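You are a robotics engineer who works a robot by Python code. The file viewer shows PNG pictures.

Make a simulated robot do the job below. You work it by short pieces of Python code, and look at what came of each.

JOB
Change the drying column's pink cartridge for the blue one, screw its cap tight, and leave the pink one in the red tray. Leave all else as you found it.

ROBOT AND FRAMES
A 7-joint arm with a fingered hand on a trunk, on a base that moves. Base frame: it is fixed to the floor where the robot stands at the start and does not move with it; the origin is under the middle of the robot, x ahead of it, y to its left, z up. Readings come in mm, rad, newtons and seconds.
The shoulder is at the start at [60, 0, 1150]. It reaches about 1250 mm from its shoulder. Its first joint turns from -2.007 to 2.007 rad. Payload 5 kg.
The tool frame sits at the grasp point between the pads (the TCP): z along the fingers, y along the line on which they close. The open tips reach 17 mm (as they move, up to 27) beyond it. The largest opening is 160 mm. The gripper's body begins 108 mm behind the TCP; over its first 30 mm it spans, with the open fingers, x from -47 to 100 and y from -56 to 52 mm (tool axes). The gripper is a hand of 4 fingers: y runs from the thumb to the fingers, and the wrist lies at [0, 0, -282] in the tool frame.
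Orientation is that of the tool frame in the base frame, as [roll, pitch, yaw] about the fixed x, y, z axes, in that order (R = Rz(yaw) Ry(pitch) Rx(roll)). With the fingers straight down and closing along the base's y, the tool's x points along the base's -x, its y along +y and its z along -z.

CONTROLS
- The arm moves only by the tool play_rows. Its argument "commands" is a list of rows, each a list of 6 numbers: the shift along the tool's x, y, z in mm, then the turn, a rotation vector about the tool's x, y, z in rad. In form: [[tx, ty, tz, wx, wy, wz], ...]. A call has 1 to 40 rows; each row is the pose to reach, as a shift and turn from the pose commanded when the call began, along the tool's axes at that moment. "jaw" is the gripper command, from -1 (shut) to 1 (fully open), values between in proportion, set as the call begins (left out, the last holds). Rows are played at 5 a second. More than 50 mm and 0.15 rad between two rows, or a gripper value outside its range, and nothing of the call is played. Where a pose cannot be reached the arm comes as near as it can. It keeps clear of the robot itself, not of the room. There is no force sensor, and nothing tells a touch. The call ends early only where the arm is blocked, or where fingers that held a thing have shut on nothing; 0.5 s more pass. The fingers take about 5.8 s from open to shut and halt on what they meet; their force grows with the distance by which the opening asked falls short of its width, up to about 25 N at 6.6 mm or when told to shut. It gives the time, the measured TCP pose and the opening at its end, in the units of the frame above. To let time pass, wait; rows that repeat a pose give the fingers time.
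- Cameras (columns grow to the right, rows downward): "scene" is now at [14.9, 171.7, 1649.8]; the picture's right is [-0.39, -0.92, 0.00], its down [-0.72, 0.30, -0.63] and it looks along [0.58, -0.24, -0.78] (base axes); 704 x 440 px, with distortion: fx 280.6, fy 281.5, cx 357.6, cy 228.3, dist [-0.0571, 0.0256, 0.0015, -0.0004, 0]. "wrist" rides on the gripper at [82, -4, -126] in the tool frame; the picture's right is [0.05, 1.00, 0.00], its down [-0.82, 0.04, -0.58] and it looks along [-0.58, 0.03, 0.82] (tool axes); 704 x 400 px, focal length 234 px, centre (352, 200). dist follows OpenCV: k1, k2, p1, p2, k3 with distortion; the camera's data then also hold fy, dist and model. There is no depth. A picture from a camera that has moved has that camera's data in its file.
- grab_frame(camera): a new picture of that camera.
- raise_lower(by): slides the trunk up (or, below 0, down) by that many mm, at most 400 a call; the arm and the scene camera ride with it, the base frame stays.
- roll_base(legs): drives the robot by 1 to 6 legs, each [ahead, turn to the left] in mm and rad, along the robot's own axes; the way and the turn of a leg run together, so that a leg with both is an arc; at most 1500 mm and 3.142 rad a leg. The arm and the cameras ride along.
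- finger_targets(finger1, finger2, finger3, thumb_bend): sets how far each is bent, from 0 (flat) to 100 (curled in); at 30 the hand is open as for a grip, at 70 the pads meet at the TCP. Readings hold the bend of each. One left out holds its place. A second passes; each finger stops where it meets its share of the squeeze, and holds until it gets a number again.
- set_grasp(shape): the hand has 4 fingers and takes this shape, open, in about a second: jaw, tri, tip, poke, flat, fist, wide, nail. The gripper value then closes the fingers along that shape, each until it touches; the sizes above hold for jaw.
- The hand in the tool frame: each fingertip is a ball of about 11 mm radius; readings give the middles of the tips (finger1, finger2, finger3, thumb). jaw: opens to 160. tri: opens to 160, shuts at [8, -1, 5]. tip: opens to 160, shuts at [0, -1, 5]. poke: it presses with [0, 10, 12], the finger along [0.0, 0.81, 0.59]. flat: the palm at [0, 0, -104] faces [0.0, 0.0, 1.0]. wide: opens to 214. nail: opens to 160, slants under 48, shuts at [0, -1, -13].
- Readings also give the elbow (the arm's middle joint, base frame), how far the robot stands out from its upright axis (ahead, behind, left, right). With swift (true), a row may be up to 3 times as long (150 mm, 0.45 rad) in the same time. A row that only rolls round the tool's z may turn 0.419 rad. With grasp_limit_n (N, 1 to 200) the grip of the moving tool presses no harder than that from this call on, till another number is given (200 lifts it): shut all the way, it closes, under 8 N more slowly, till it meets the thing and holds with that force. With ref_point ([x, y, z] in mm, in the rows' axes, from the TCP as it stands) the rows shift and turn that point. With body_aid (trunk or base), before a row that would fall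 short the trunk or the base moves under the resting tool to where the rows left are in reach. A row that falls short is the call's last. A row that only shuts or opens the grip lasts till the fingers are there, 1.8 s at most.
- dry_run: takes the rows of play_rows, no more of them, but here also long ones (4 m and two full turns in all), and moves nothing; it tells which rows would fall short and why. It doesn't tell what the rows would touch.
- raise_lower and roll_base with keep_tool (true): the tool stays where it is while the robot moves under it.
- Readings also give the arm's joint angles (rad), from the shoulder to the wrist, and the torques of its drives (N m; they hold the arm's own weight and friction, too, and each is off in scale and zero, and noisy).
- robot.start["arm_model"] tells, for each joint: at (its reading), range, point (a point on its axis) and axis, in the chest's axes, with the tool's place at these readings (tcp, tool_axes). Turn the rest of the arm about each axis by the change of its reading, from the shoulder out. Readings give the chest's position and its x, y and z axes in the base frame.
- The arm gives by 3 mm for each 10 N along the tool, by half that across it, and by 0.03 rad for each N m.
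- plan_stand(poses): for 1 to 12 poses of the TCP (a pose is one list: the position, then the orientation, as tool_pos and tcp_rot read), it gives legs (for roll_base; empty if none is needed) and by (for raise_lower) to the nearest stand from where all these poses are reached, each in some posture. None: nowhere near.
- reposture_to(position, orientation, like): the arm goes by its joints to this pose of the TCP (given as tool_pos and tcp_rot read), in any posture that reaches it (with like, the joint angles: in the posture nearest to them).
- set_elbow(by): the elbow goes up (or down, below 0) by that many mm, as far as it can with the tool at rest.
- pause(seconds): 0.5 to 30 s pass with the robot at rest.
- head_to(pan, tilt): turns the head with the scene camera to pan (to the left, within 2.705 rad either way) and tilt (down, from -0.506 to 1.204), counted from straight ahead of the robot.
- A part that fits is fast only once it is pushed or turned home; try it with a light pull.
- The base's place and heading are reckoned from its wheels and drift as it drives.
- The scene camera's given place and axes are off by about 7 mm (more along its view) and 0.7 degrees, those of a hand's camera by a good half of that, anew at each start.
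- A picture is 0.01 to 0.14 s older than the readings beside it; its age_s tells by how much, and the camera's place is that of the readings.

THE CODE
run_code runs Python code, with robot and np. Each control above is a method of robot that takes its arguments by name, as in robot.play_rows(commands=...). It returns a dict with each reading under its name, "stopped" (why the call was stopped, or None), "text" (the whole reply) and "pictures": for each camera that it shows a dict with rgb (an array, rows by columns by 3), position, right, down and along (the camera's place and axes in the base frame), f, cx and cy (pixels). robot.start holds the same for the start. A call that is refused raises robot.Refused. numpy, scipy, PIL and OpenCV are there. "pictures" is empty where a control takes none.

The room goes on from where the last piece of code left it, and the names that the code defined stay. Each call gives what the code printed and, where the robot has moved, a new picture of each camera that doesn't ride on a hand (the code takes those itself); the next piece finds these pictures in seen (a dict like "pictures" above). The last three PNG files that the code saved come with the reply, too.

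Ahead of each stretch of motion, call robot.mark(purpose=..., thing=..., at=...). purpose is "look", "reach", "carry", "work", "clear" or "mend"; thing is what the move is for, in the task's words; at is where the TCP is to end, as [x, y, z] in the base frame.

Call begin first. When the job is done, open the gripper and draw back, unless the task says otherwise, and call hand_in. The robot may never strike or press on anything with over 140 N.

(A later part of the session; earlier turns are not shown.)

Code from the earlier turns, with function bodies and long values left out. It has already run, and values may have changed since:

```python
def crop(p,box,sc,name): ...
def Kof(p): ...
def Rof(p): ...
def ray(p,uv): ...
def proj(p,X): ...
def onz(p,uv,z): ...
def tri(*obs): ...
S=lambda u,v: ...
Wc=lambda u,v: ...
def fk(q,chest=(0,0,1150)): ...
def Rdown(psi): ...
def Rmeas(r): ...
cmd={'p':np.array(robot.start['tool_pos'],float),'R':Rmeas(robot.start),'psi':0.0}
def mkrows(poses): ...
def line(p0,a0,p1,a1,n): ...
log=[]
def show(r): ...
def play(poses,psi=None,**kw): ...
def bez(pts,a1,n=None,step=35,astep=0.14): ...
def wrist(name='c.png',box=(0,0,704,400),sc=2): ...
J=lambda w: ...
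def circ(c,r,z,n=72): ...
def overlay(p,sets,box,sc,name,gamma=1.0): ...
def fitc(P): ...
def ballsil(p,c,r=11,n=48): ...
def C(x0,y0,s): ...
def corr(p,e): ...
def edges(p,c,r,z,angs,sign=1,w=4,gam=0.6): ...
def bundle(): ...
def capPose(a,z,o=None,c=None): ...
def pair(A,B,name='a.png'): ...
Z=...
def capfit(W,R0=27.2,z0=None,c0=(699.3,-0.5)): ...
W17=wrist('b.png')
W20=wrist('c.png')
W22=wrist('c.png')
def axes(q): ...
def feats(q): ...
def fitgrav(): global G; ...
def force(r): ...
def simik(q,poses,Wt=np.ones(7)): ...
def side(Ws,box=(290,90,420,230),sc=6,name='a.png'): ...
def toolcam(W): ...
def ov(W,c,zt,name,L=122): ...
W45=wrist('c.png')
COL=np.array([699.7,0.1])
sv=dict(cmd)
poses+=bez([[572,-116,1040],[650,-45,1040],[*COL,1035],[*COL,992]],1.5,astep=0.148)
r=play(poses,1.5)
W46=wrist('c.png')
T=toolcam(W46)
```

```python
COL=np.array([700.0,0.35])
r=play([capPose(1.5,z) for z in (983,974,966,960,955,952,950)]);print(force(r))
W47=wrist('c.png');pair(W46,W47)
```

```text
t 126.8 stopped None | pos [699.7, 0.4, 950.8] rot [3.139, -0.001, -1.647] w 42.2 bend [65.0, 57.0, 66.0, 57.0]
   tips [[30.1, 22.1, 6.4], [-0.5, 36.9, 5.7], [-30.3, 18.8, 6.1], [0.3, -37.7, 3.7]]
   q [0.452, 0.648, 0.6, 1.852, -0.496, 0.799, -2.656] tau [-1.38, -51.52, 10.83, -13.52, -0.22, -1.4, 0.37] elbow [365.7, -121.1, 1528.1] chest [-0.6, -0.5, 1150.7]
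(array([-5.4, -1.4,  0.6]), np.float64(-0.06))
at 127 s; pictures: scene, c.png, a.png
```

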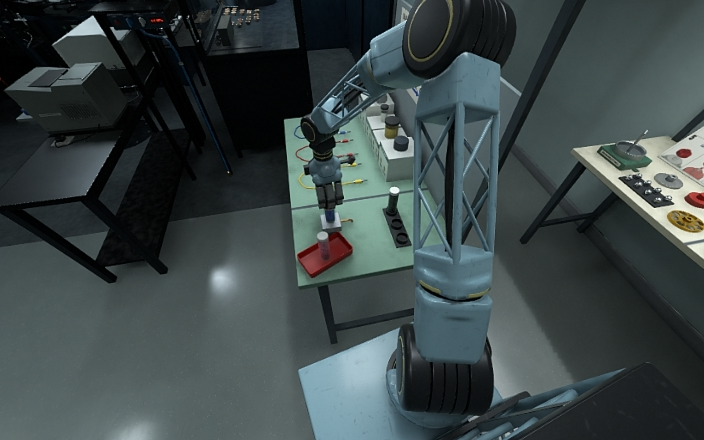

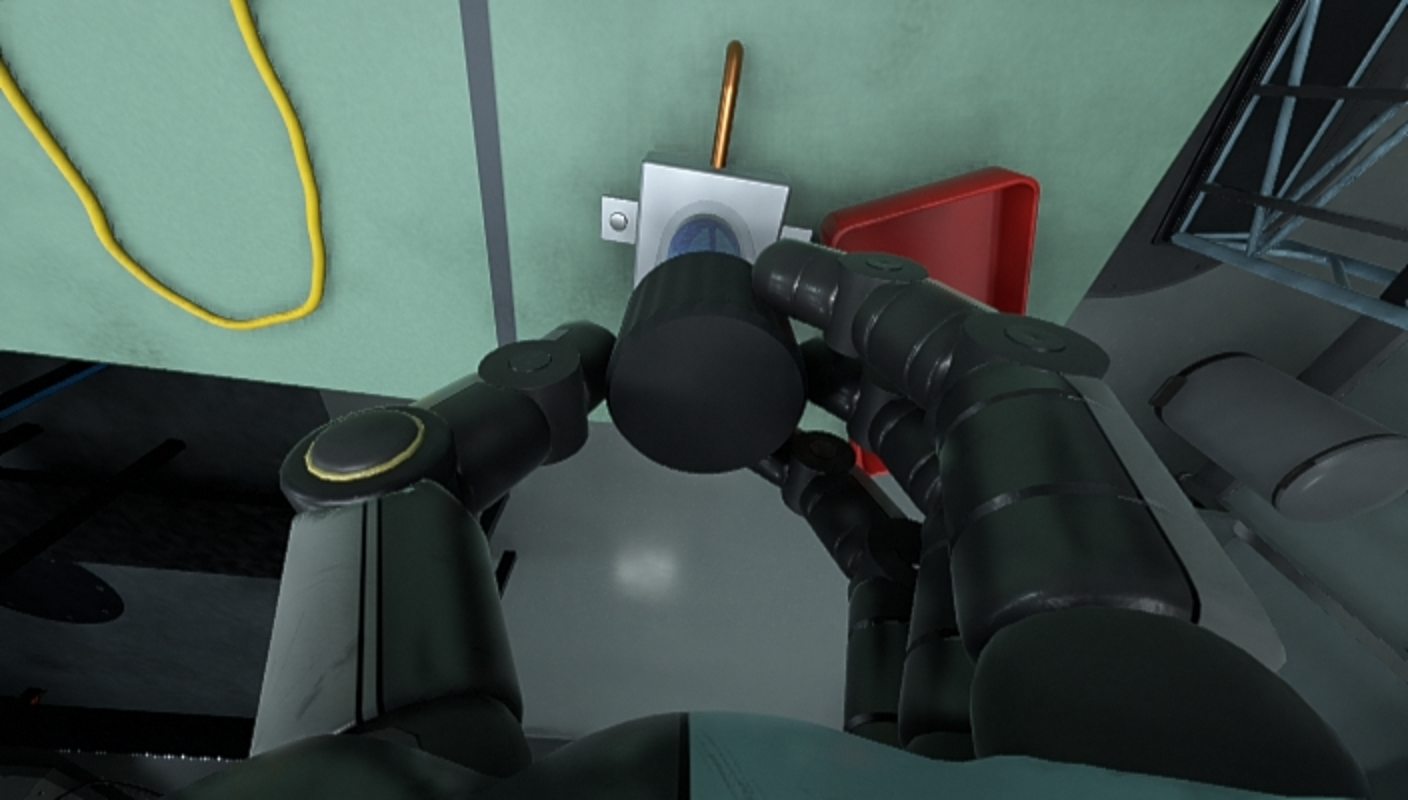

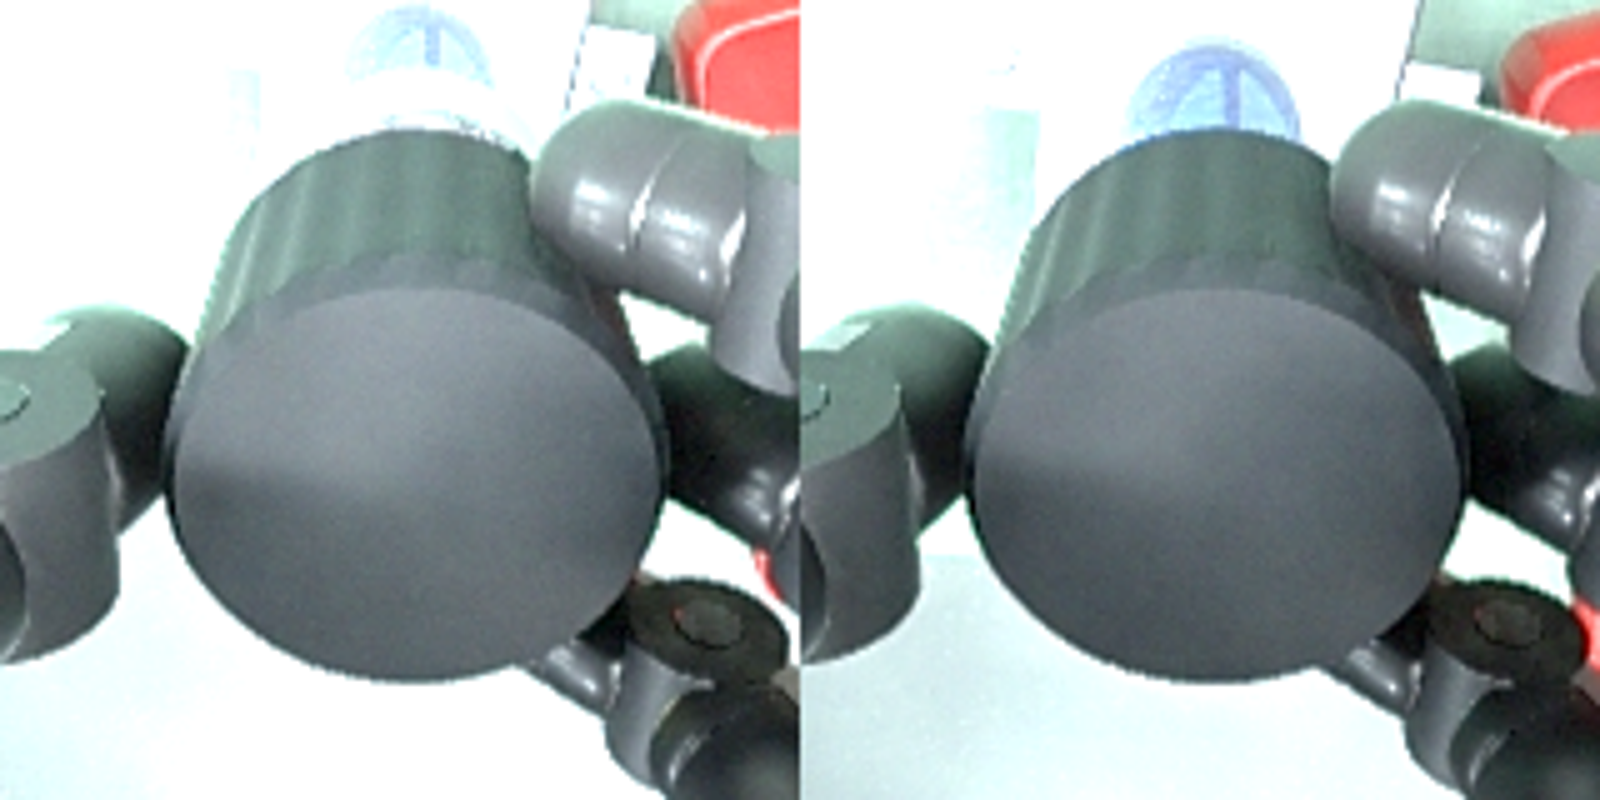

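```python
robot.mark(purpose='work',thing="drying column's cap",at=[699,0,947])
COL=np.array([699.3,0.15]);turned=0
a0=1.5
for a1 in (-1.2,-4.0):
    poses=[capPose(a,948.3+(a-1.5)*0.37) for a in np.linspace(a0,a1,20)[1:]]
    r=play(poses,a1);turned+=a0-a1;a0=a1;f=force(r);print(turned,f,cmd['p'])
    if abs(f[1])>0.35 or r['stopped']:break
W48=wrist('c.png');pair(W47,W48)
```

```text
t 130.9 stopped None | pos [700.3, -0.6, 949.1] rot [3.14, 0.002, 1.944] w 42.3 bend [65.0, 57.0, 66.0, 57.0]
   tips [[29.6, 21.0, 5.4], [-0.4, 35.4, 5.9], [-30.3, 18.8, 6.1], [-0.7, -39.5, 3.9]]
   q [-0.058, 0.565, -0.075, 1.857, 0.056, 0.717, -0.422] tau [0.43, -47.46, -2.67, -10.27, -0.28, -0.12, 0.47] elbow [366.0, 15.7, 1549.5] chest [-0.7, 0.0, 1150.2]
2.7 (array([-1.1,  2. ,  6.6]), np.float64(0.04)) [699.16   -0.87  947.301]
t 135.0 stopped None | pos [698.7, 1.4, 948.3] rot [3.142, -0.003, -0.857] w 42.3 bend [65.0, 57.0, 66.0, 57.0]
   tips [[29.6, 21.0, 5.4], [-0.4, 35.4, 5.9], [-30.3, 18.8, 6.1], [-0.7, -39.5, 3.9]]
   q [-0.564, 0.7, -0.754, 1.861, 0.632, 0.836, 1.913] tau [-0.97, -46.02, -10.57, -9.44, -0.02, -0.12, 0.39] elbow [367.5, 160.7, 1511.6] chest [-0.7, -0.2, 1150.6]
5.5 (array([-1.1,  0.5,  6.2]), np.float64(-0.04)) [699.09    1.158 946.265]
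at 135 s; pictures: scene, c.png, a.png
```

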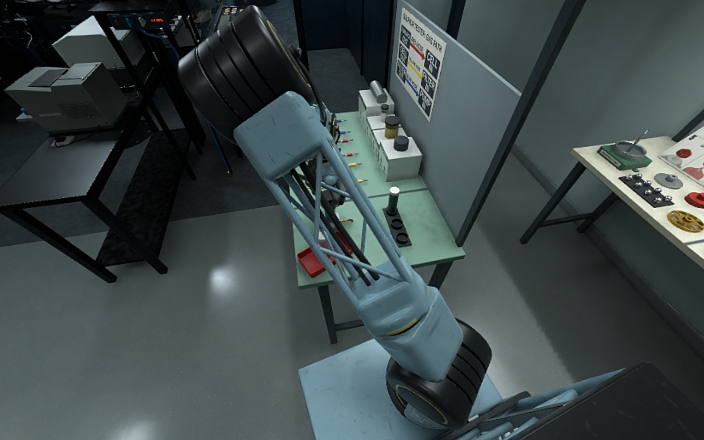

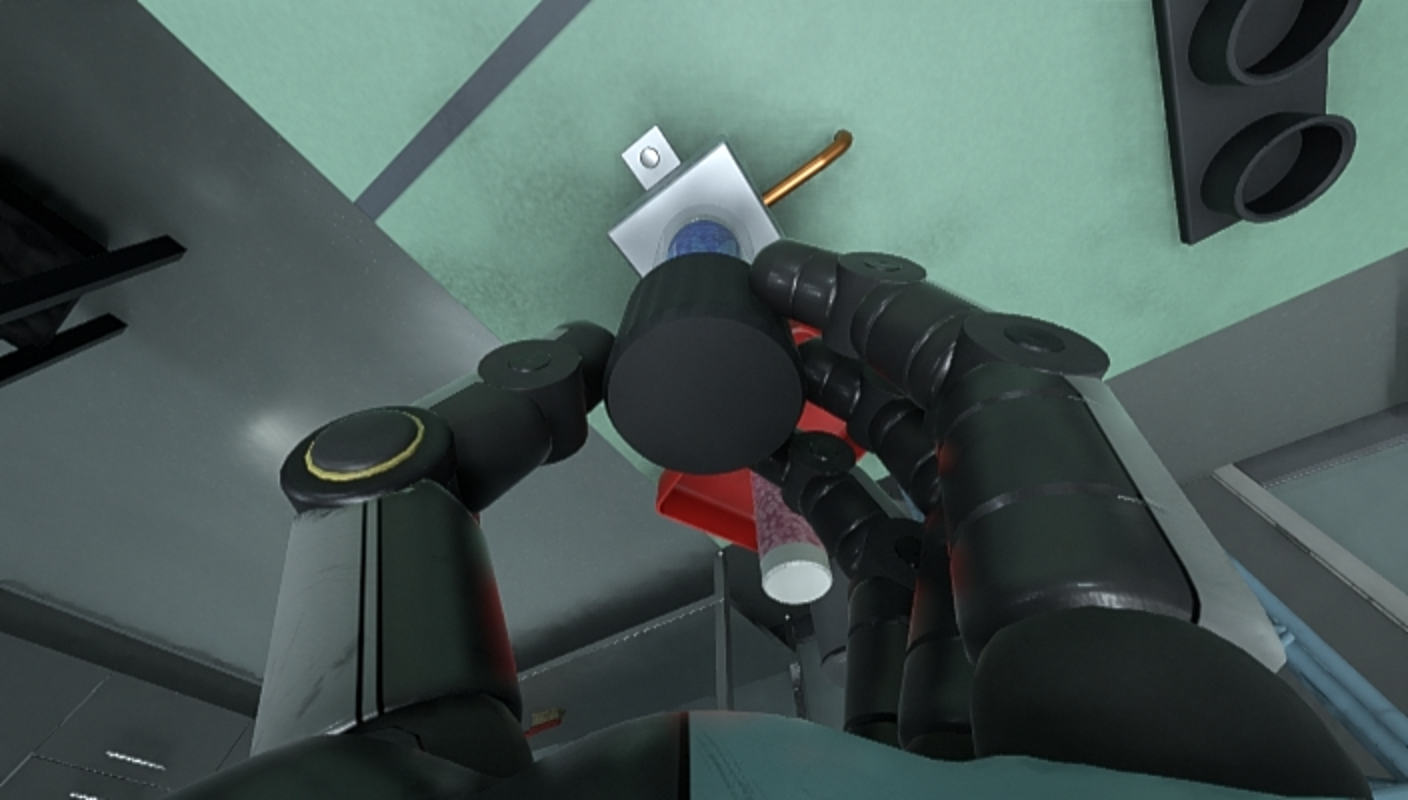

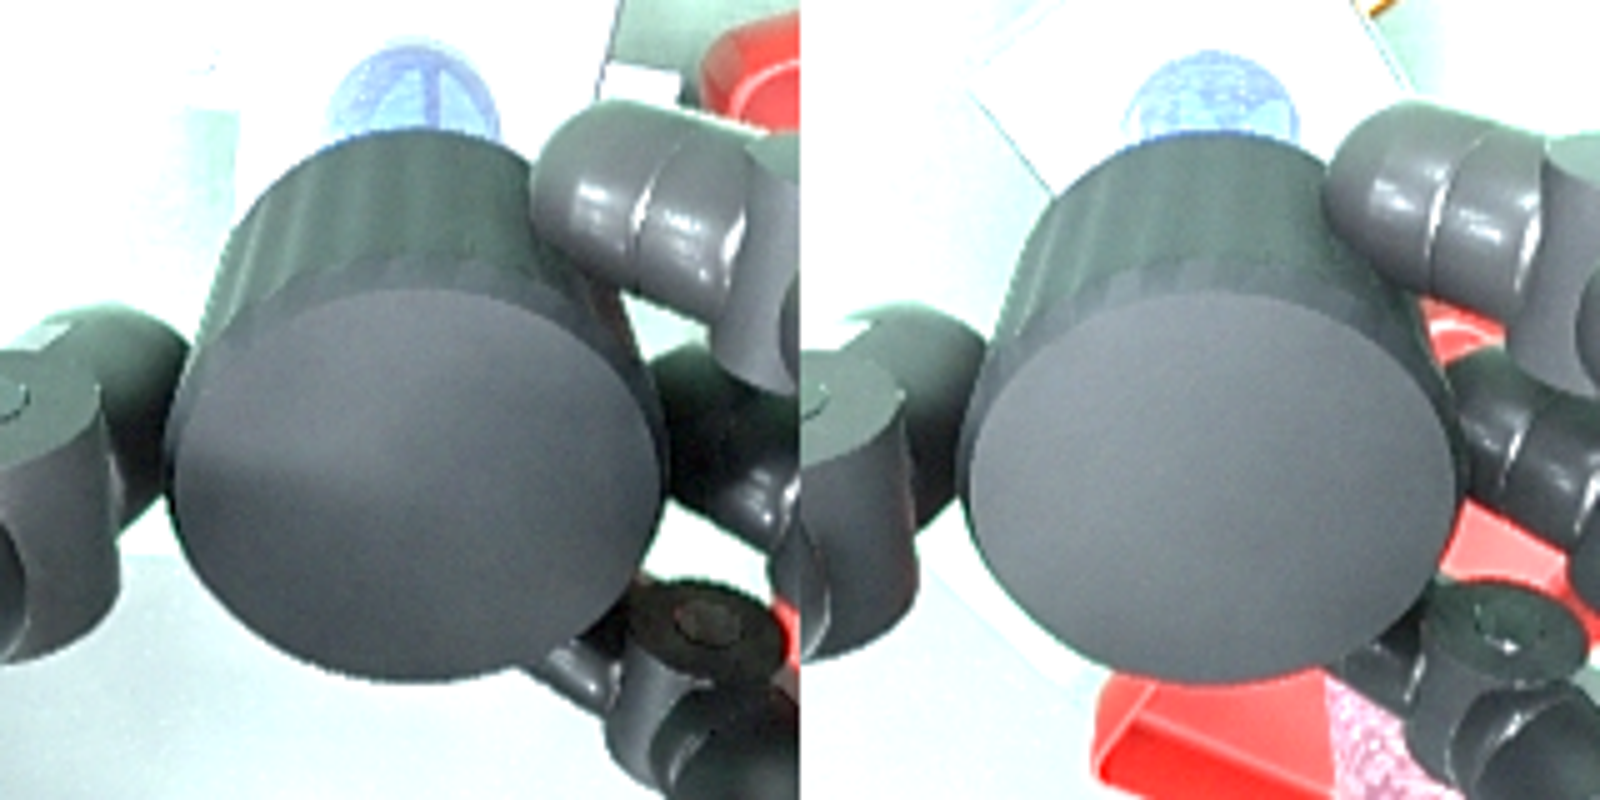

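```python
poses=[capPose(a,948.3+(a-1.5)*0.37) for a in np.linspace(-4.0,-4.95,8)[1:]]
print(robot.dry_run(commands=mkrows(poses))['text'][:80])
r=play(poses,-4.95);turned+=0.95;print(turned,force(r))
def regrip(z,a1=1.72):
    robot.mark(purpose='reach',thing="drying column's cap",at=[699,0,round(z)])
    r=play([(cmd['p'],cmd['R'])],jaw=J(72));assert r['grip_width']>62 and not r['stopped']
    a=cmd['psi']+0.12
    poses=[capPose(a,z,Z)]+[capPose(b,z,Z) for b in np.linspace(a,a1,int(np.ceil((a1-a)/0.38))+1)[1:]]
    e=simik(r['joint angles'],poses)[-1];print('predicted',e);assert e[1][1]>-230
    r=play(poses,a1);assert not r['stopped']
    robot.mark(purpose='work',thing="drying column's cap",at=[699,0,round(z-2)])
    r=play([(cmd['p'],cmd['R'])],jaw=-1);print(force(r));return r
assert not r['stopped']
r=regrip(947.3)
W49=wrist('c.png');pair(W48,W49)
```

```text
every row is in reach
fingertips at the last pose, as now bent (base frame): [[6
t 136.7 stopped None | pos [700.4, 1.3, 947.9] rot [-3.14, -0.003, -1.808] w 42.3 bend [65.0, 57.0, 66.0, 57.0]
   tips [[29.6, 21.0, 5.4], [-0.4, 35.4, 5.9], [-30.3, 18.8, 6.1], [0.0, -37.6, 4.6]]
   q [-0.686, 0.799, -0.949, 1.857, 0.812, 0.93, 2.73] tau [-0.47, -46.1, -14.93, -10.19, 0.19, -0.95, 0.39] elbow [374.3, 213.4, 1480.0] chest [-0.8, -0.2, 1150.6]
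6.45 (array([-4. ,  1.6,  6.1]), np.float64(-0.04))
t 138.4 stopped None | pos [700.6, -0.1, 947.6] rot [-3.14, -0.003, -1.808] w 74.8 bend [52.0, 51.0, 52.0, 51.0]
   tips [[30.0, 46.9, 6.1], [-0.1, 48.3, 5.8], [-29.9, 47.4, 5.5], [-0.6, -51.1, 3.8]]
   q [-0.684, 0.803, -0.948, 1.855, 0.815, 0.929, 2.728] tau [-1.29, -50.68, -15.18, -9.71, -0.07, 0.15, 0.4] elbow [373.5, 211.3, 1481.4] chest [-0.4, -0.3, 1150.6]
predicted (array([ 0.493,  0.665,  0.654,  1.859, -0.547,  0.805, -2.84 ]), array([ 367.463, -135.202, 1521.852]))
t 142.7 stopped None | pos [699.5, -0.5, 946.4] rot [3.137, -0.002, -1.418] w 72.9 bend [52.0, 52.0, 52.0, 52.0]
   tips [[30.0, 46.9, 6.1], [0.1, 46.9, 5.2], [-29.9, 47.4, 5.5], [0.0, -48.4, 3.9]]
   q [0.485, 0.663, 0.644, 1.857, -0.543, 0.806, -2.85] tau [-1.5, -49.91, 9.94, -10.89, 0.01, 0.16, 0.48] elbow [367.7, -132.1, 1523.4] chest [-0.6, -0.5, 1150.2]
t 146.4 stopped None | pos [698.9, -2.3, 947.2] rot [3.134, -0.003, -1.426] w 40.8 bend [67.0, 58.0, 64.0, 56.0]
   tips [[29.2, 14.4, 6.6], [0.2, 35.1, 5.2], [-30.0, 22.1, 6.7], [0.0, -38.7, 4.0]]
   q [0.483, 0.663, 0.641, 1.855, -0.541, 0.808, -2.845] tau [-2.86, -49.98, 14.96, -12.27, 0.47, -0.83, 0.38] elbow [367.7, -132.1, 1523.4] chest [-0.4, -0.7, 1150.2]
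(array([-2.1, -4.2, -1. ]), np.float64(-0.05))
at 146 s; pictures: scene, c.png, a.png
```

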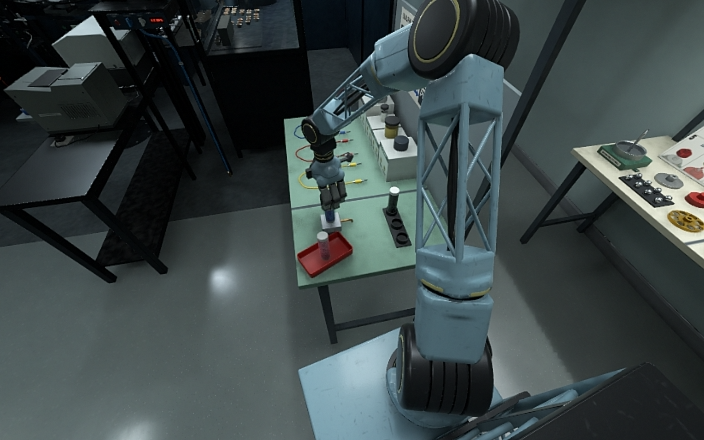

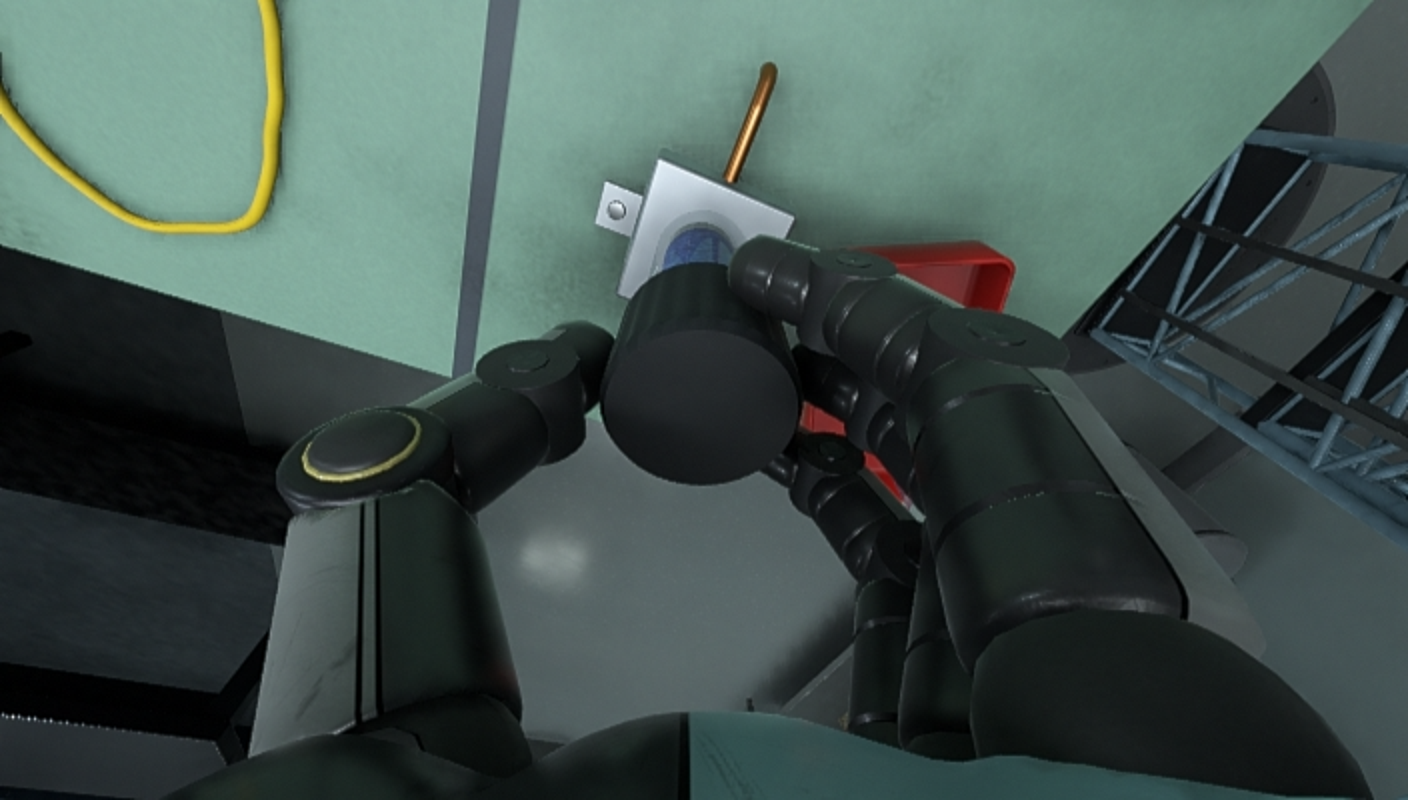

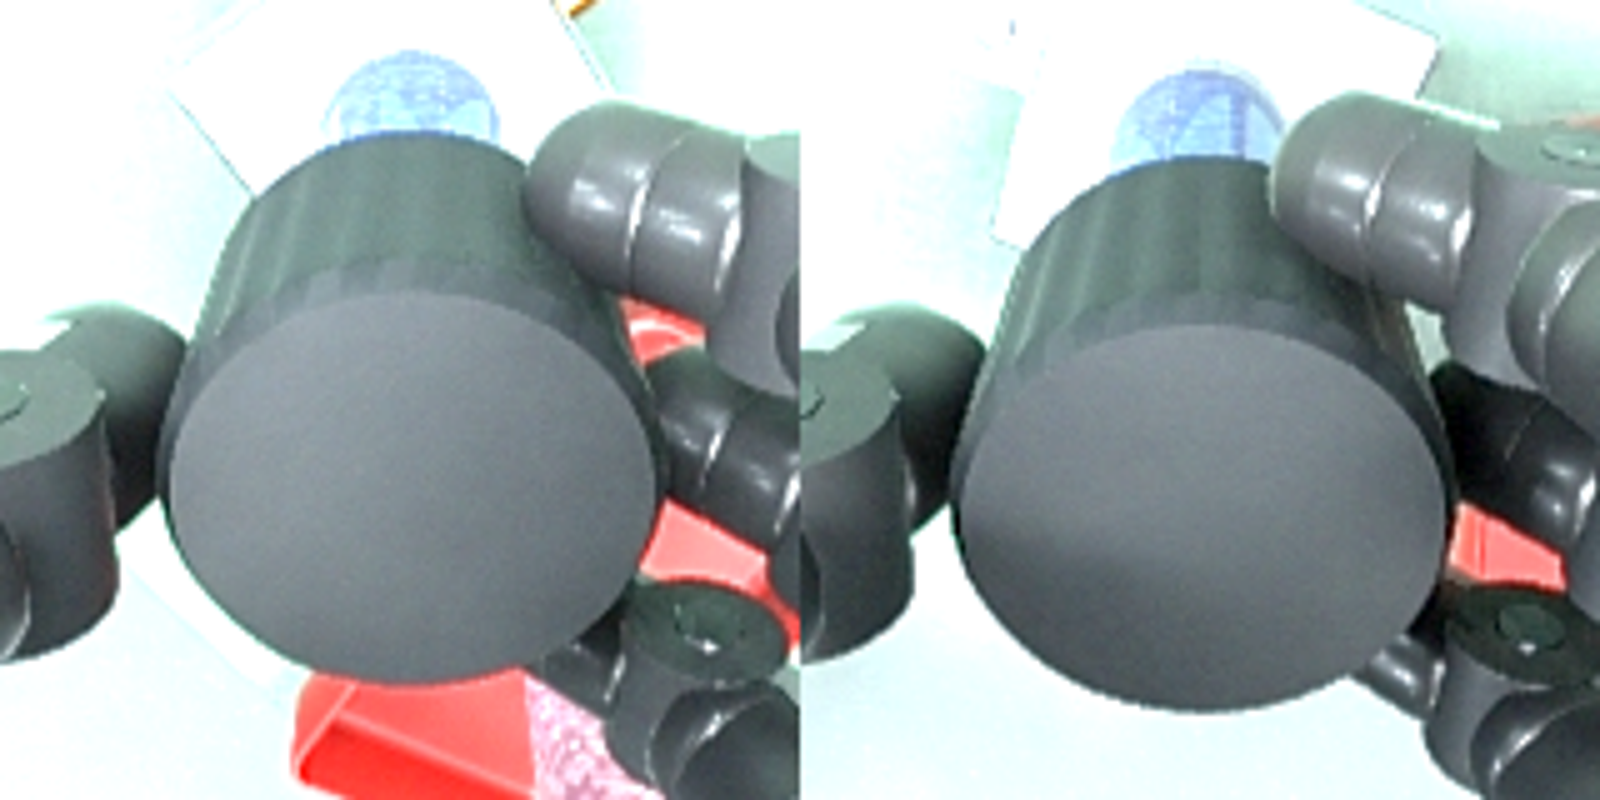

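```python
OC=np.array([-2.7,-0.8,0]);COL=np.array([699.2,0.4])
a0=1.72
for a1 in (-1.6,-4.95):
    poses=[capPose(a,946.3+(a-1.72)*0.37) for a in np.linspace(a0,a1,24)[1:]]
    r=play(poses,a1);turned+=a0-a1;a0=a1;f=force(r);print(turned,f,cmd['p'])
    if abs(f[1])>0.35 or r['stopped']:break
W50=wrist('c.png');pair(W49,W50)
```

```text
t 151.4 stopped None | pos [702.0, 2.4, 946.1] rot [3.136, -0.001, 1.535] w 40.1 bend [68.0, 58.0, 64.0, 56.0]
   tips [[30.0, 13.4, 7.8], [0.4, 35.1, 6.0], [-30.0, 22.1, 6.7], [0.0, -38.7, 4.0]]
   q [-0.138, 0.576, -0.175, 1.857, 0.145, 0.717, -0.084] tau [-0.91, -51.6, -1.84, -9.69, 0.03, 1.25, 0.42] elbow [368.4, 33.7, 1543.5] chest [-0.2, -0.1, 1150.0]
9.77 (array([ 3.7, -0.5, -0.9]), np.float64(-0.01)) [700.078   3.075 945.072]
t 156.3 stopped None | pos [697.9, -1.5, 944.2] rot [3.135, -0.004, -1.812] w 39.5 bend [68.0, 58.0, 65.0, 56.0]
   tips [[30.0, 13.4, 7.8], [0.7, 35.2, 5.6], [-30.0, 22.1, 6.7], [0.0, -38.7, 4.0]]
   q [-0.688, 0.81, -0.96, 1.859, 0.824, 0.937, 2.719] tau [-1.2, -48.43, -15.43, -9.81, 0.15, -0.21, 0.46] elbow [375.3, 211.6, 1473.8] chest [-0.7, 0.0, 1150.3]
13.12 (array([-1.7,  0.3,  2. ]), np.float64(0.03)) [697.787  -2.036 943.832]
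at 156 s; pictures: scene, c.png, a.png
```

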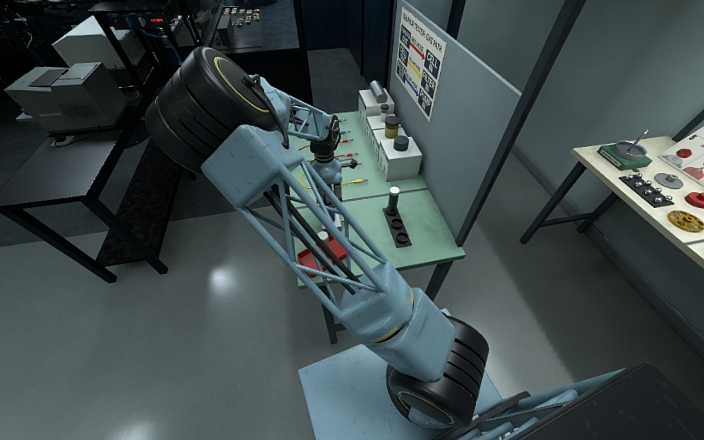

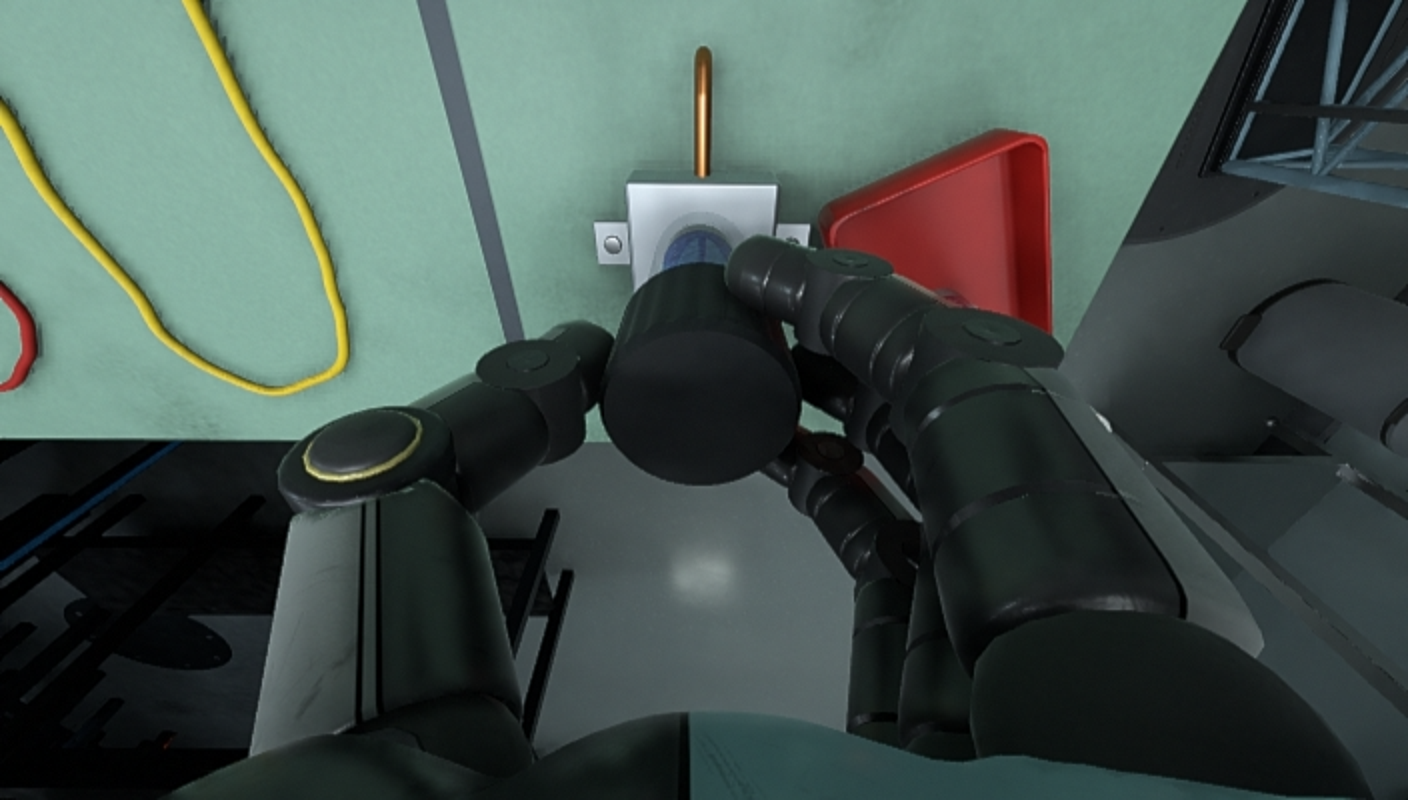

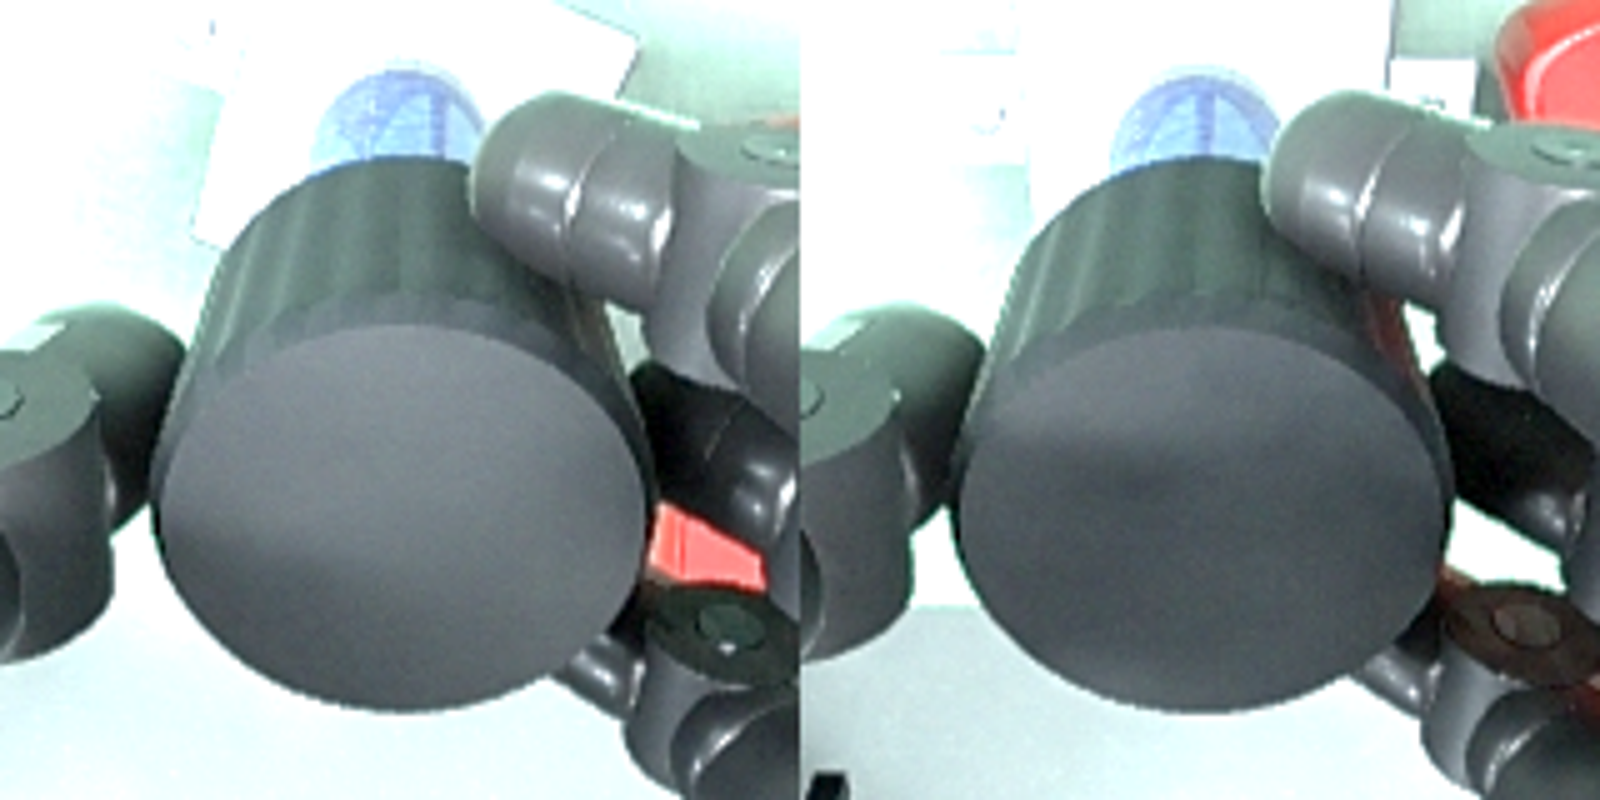

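```python
COL=np.array([699.2,1.1])
r=regrip(945.3)
W51=wrist('c.png');pair(W48,W51)
```

```text
t 158.0 stopped None | pos [698.3, -1.1, 943.6] rot [3.137, -0.003, -1.808] w 76.8 bend [52.0, 50.0, 52.0, 50.0]
   tips [[30.2, 46.4, 6.8], [1.2, 49.9, 5.1], [-30.4, 45.9, 6.9], [-0.4, -53.4, 4.5]]
   q [-0.686, 0.81, -0.958, 1.859, 0.824, 0.935, 2.716] tau [-1.1, -50.32, -15.25, -9.27, -0.1, 0.21, 0.38] elbow [375.3, 211.6, 1473.8] chest [-0.5, -0.1, 1150.3]
predicted (array([ 0.485,  0.665,  0.644,  1.86 , -0.543,  0.8  , -2.842]), array([ 368.541, -133.018, 1521.747]))
t 162.4 stopped None | pos [699.5, 0.4, 944.0] rot [-3.14, 0.003, -1.418] w 72.5 bend [52.0, 52.0, 52.0, 52.0]
   tips [[30.4, 46.5, 5.4], [-0.6, 46.8, 5.6], [-30.2, 46.6, 5.7], [-0.4, -49.0, 3.4]]
   q [0.496, 0.668, 0.656, 1.861, -0.55, 0.801, -2.841] tau [-1.04, -49.55, 10.35, -11.05, -0.04, 0.14, 0.47] elbow [367.1, -136.6, 1517.6] chest [-0.5, -0.3, 1149.9]
t 165.1 stopped None | pos [699.4, -0.5, 944.5] rot [3.141, 0.002, -1.423] w 41.6 bend [65.0, 57.0, 65.0, 57.0]
   tips [[30.2, 21.2, 5.9], [0.2, 36.1, 5.0], [-29.8, 20.4, 6.7], [-0.4, -38.6, 3.6]]
   q [0.494, 0.668, 0.654, 1.859, -0.55, 0.801, -2.838] tau [-1.05, -51.68, 11.47, -10.49, -0.01, 0.42, 0.43] elbow [368.7, -138.3, 1519.6] chest [-0.4, -0.3, 1149.9]
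(array([ 1. , -0. , -2.1]), np.float64(-0.0))
at 165 s; pictures: scene, c.png, a.png
```

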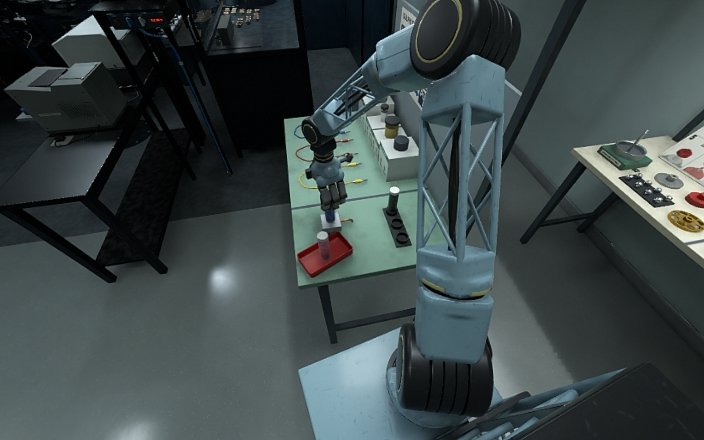

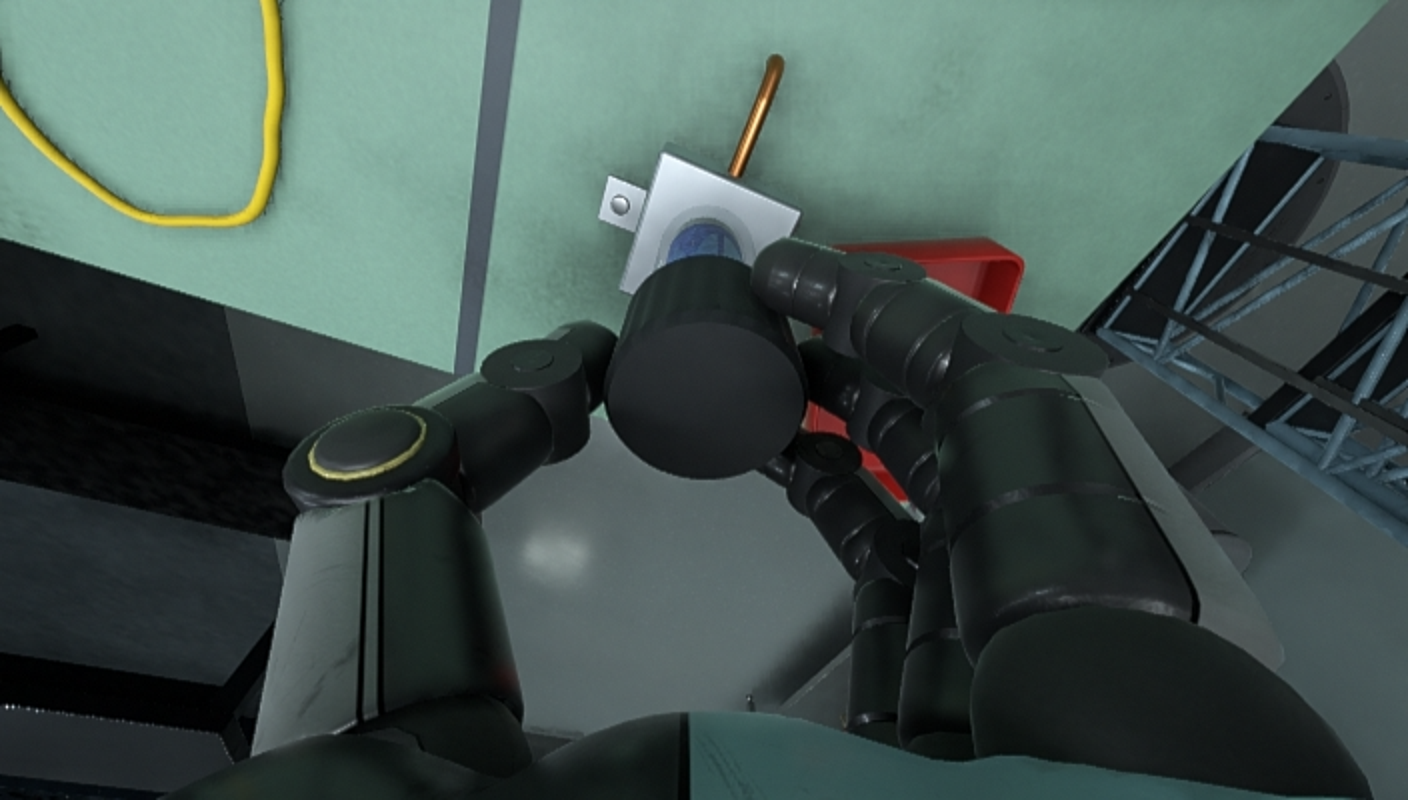

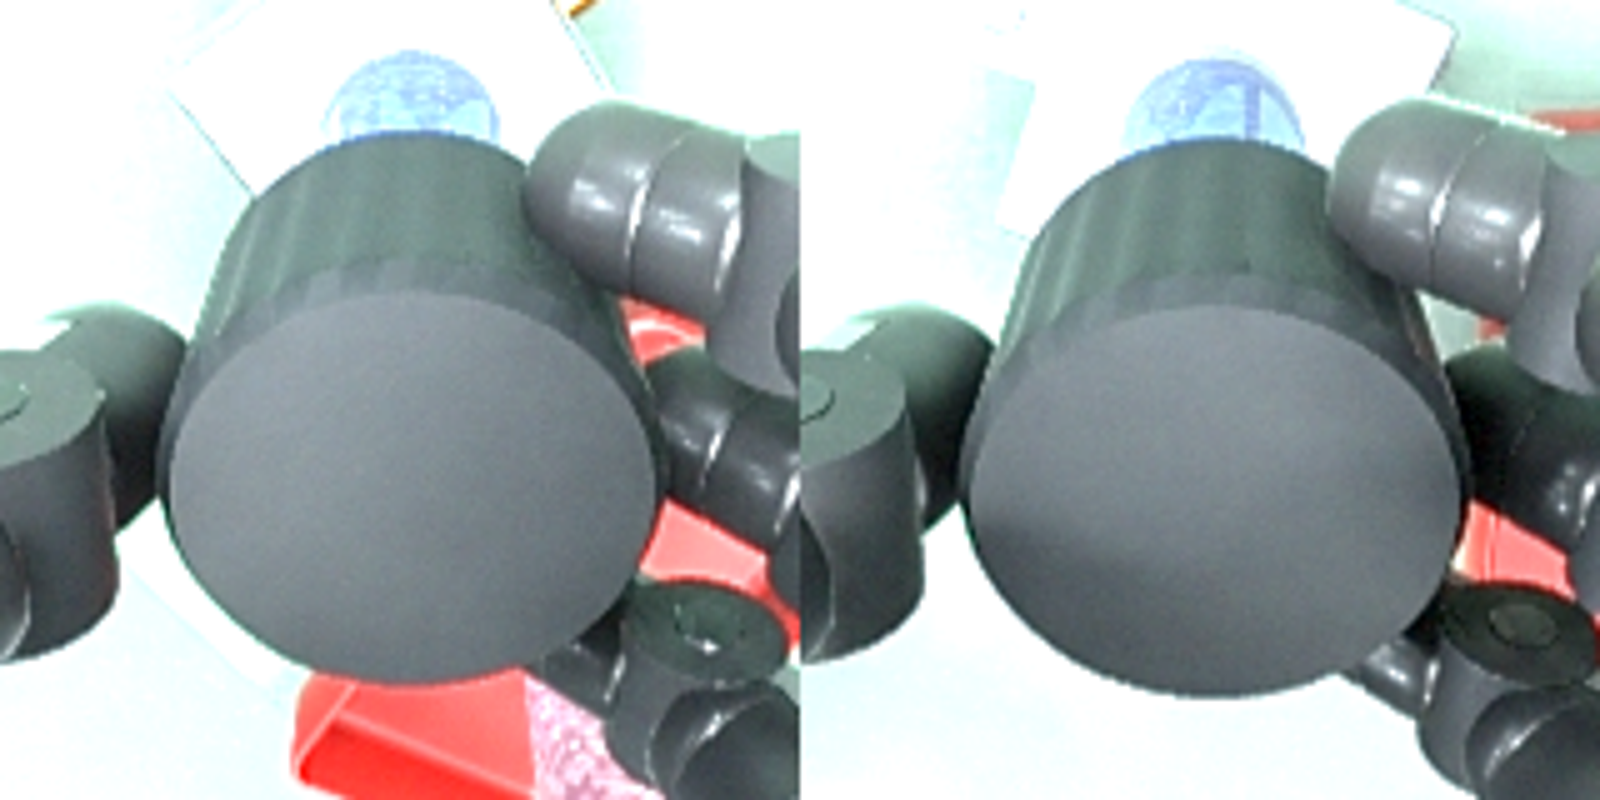

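```python
OC=np.array([0.2,0.4,0]);COL=np.array([699.3,0.5])
a0=1.72;zf=lambda a:944.0+(a-1.72)*0.37
for a1 in (-2.4,-3.2,-3.8,-4.2,-4.6,-5.0):
    n=int(np.ceil((a0-a1)/0.145))
    r=play([capPose(a,zf(a)) for a in np.linspace(a0,a1,n+1)[1:]],a1);turned+=a0-a1;a0=a1;f=force(r);print(turned,f,cmd['p'])
    if abs(f[1])>0.3 or r['stopped']:break
W52=wrist('c.png');pair(W51,W52)
```

```text
t 171.3 stopped None | pos [699.2, 1.1, 942.7] rot [3.141, -0.005, 0.74] w 40.9 bend [65.0, 57.0, 65.0, 57.0]
   tips [[30.2, 21.2, 5.9], [0.0, 36.9, 6.3], [-29.8, 20.4, 6.7], [-0.4, -38.6, 3.6]]
   q [-0.29, 0.604, -0.377, 1.861, 0.319, 0.735, 0.565] tau [-1.29, -48.35, -3.96, -9.41, 0.16, 0.44, 0.45] elbow [367.1, 71.4, 1539.6] chest [0.1, -0.6, 1150.3]
17.24 (array([ 0.6, -1. ,  4.8]), np.float64(0.02)) [698.882   0.66  942.476]
t 173.0 stopped None | pos [699.4, 1.2, 942.4] rot [3.139, -0.002, -0.061] w 40.9 bend [65.0, 57.0, 65.0, 57.0]
   tips [[30.2, 21.2, 5.9], [0.0, 36.9, 6.3], [-29.8, 20.4, 6.7], [-0.4, -38.6, 3.6]]
   q [-0.431, 0.648, -0.567, 1.859, 0.48, 0.775, 1.236] tau [-1.74, -48.69, -7.88, -10.39, -0.1, 0.11, 0.53] elbow [370.1, 117.5, 1527.3] chest [0.4, -0.7, 1150.3]
18.04 (array([-0.3,  0.2,  3. ]), np.float64(0.1)) [699.124   0.911 942.18 ]
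t 174.4 stopped None | pos [699.5, 1.2, 942.2] rot [3.139, 0.001, -0.655] w 41.0 bend [65.0, 57.0, 65.0, 57.0]
   tips [[30.2, 21.2, 5.9], [0.0, 36.9, 6.3], [-29.8, 20.4, 6.7], [-0.4, -38.6, 3.6]]
   q [-0.527, 0.693, -0.705, 1.857, 0.6, 0.817, 1.738] tau [-1.08, -47.54, -10.37, -9.09, 0.04, 0.16, 0.62] elbow [370.7, 147.9, 1515.3] chest [0.4, -0.4, 1150.3]
18.64 (array([-0.2,  0.1,  4.6]), np.float64(0.19)) [699.387   0.939 941.958]
t 175.3 stopped None | pos [700.2, 1.1, 941.7] rot [3.137, 0.0, -1.045] w 40.9 bend [65.0, 57.0, 65.0, 57.0]
   tips [[30.2, 21.2, 5.9], [0.0, 36.9, 6.3], [-29.8, 20.4, 6.7], [-0.4, -38.6, 3.6]]
   q [-0.592, 0.735, -0.803, 1.859, 0.691, 0.855, 2.054] tau [0.91, -48.53, -13.84, -8.54, 0.0, -0.12, 1.31] elbow [374.4, 174.8, 1499.0] chest [-0.6, -0.7, 1151.5]
19.04 (array([-0.6,  1.4,  3.1]), np.float64(0.88)) [699.551   0.87  941.81 ]
at 175 s; pictures: scene, c.png, a.png
```

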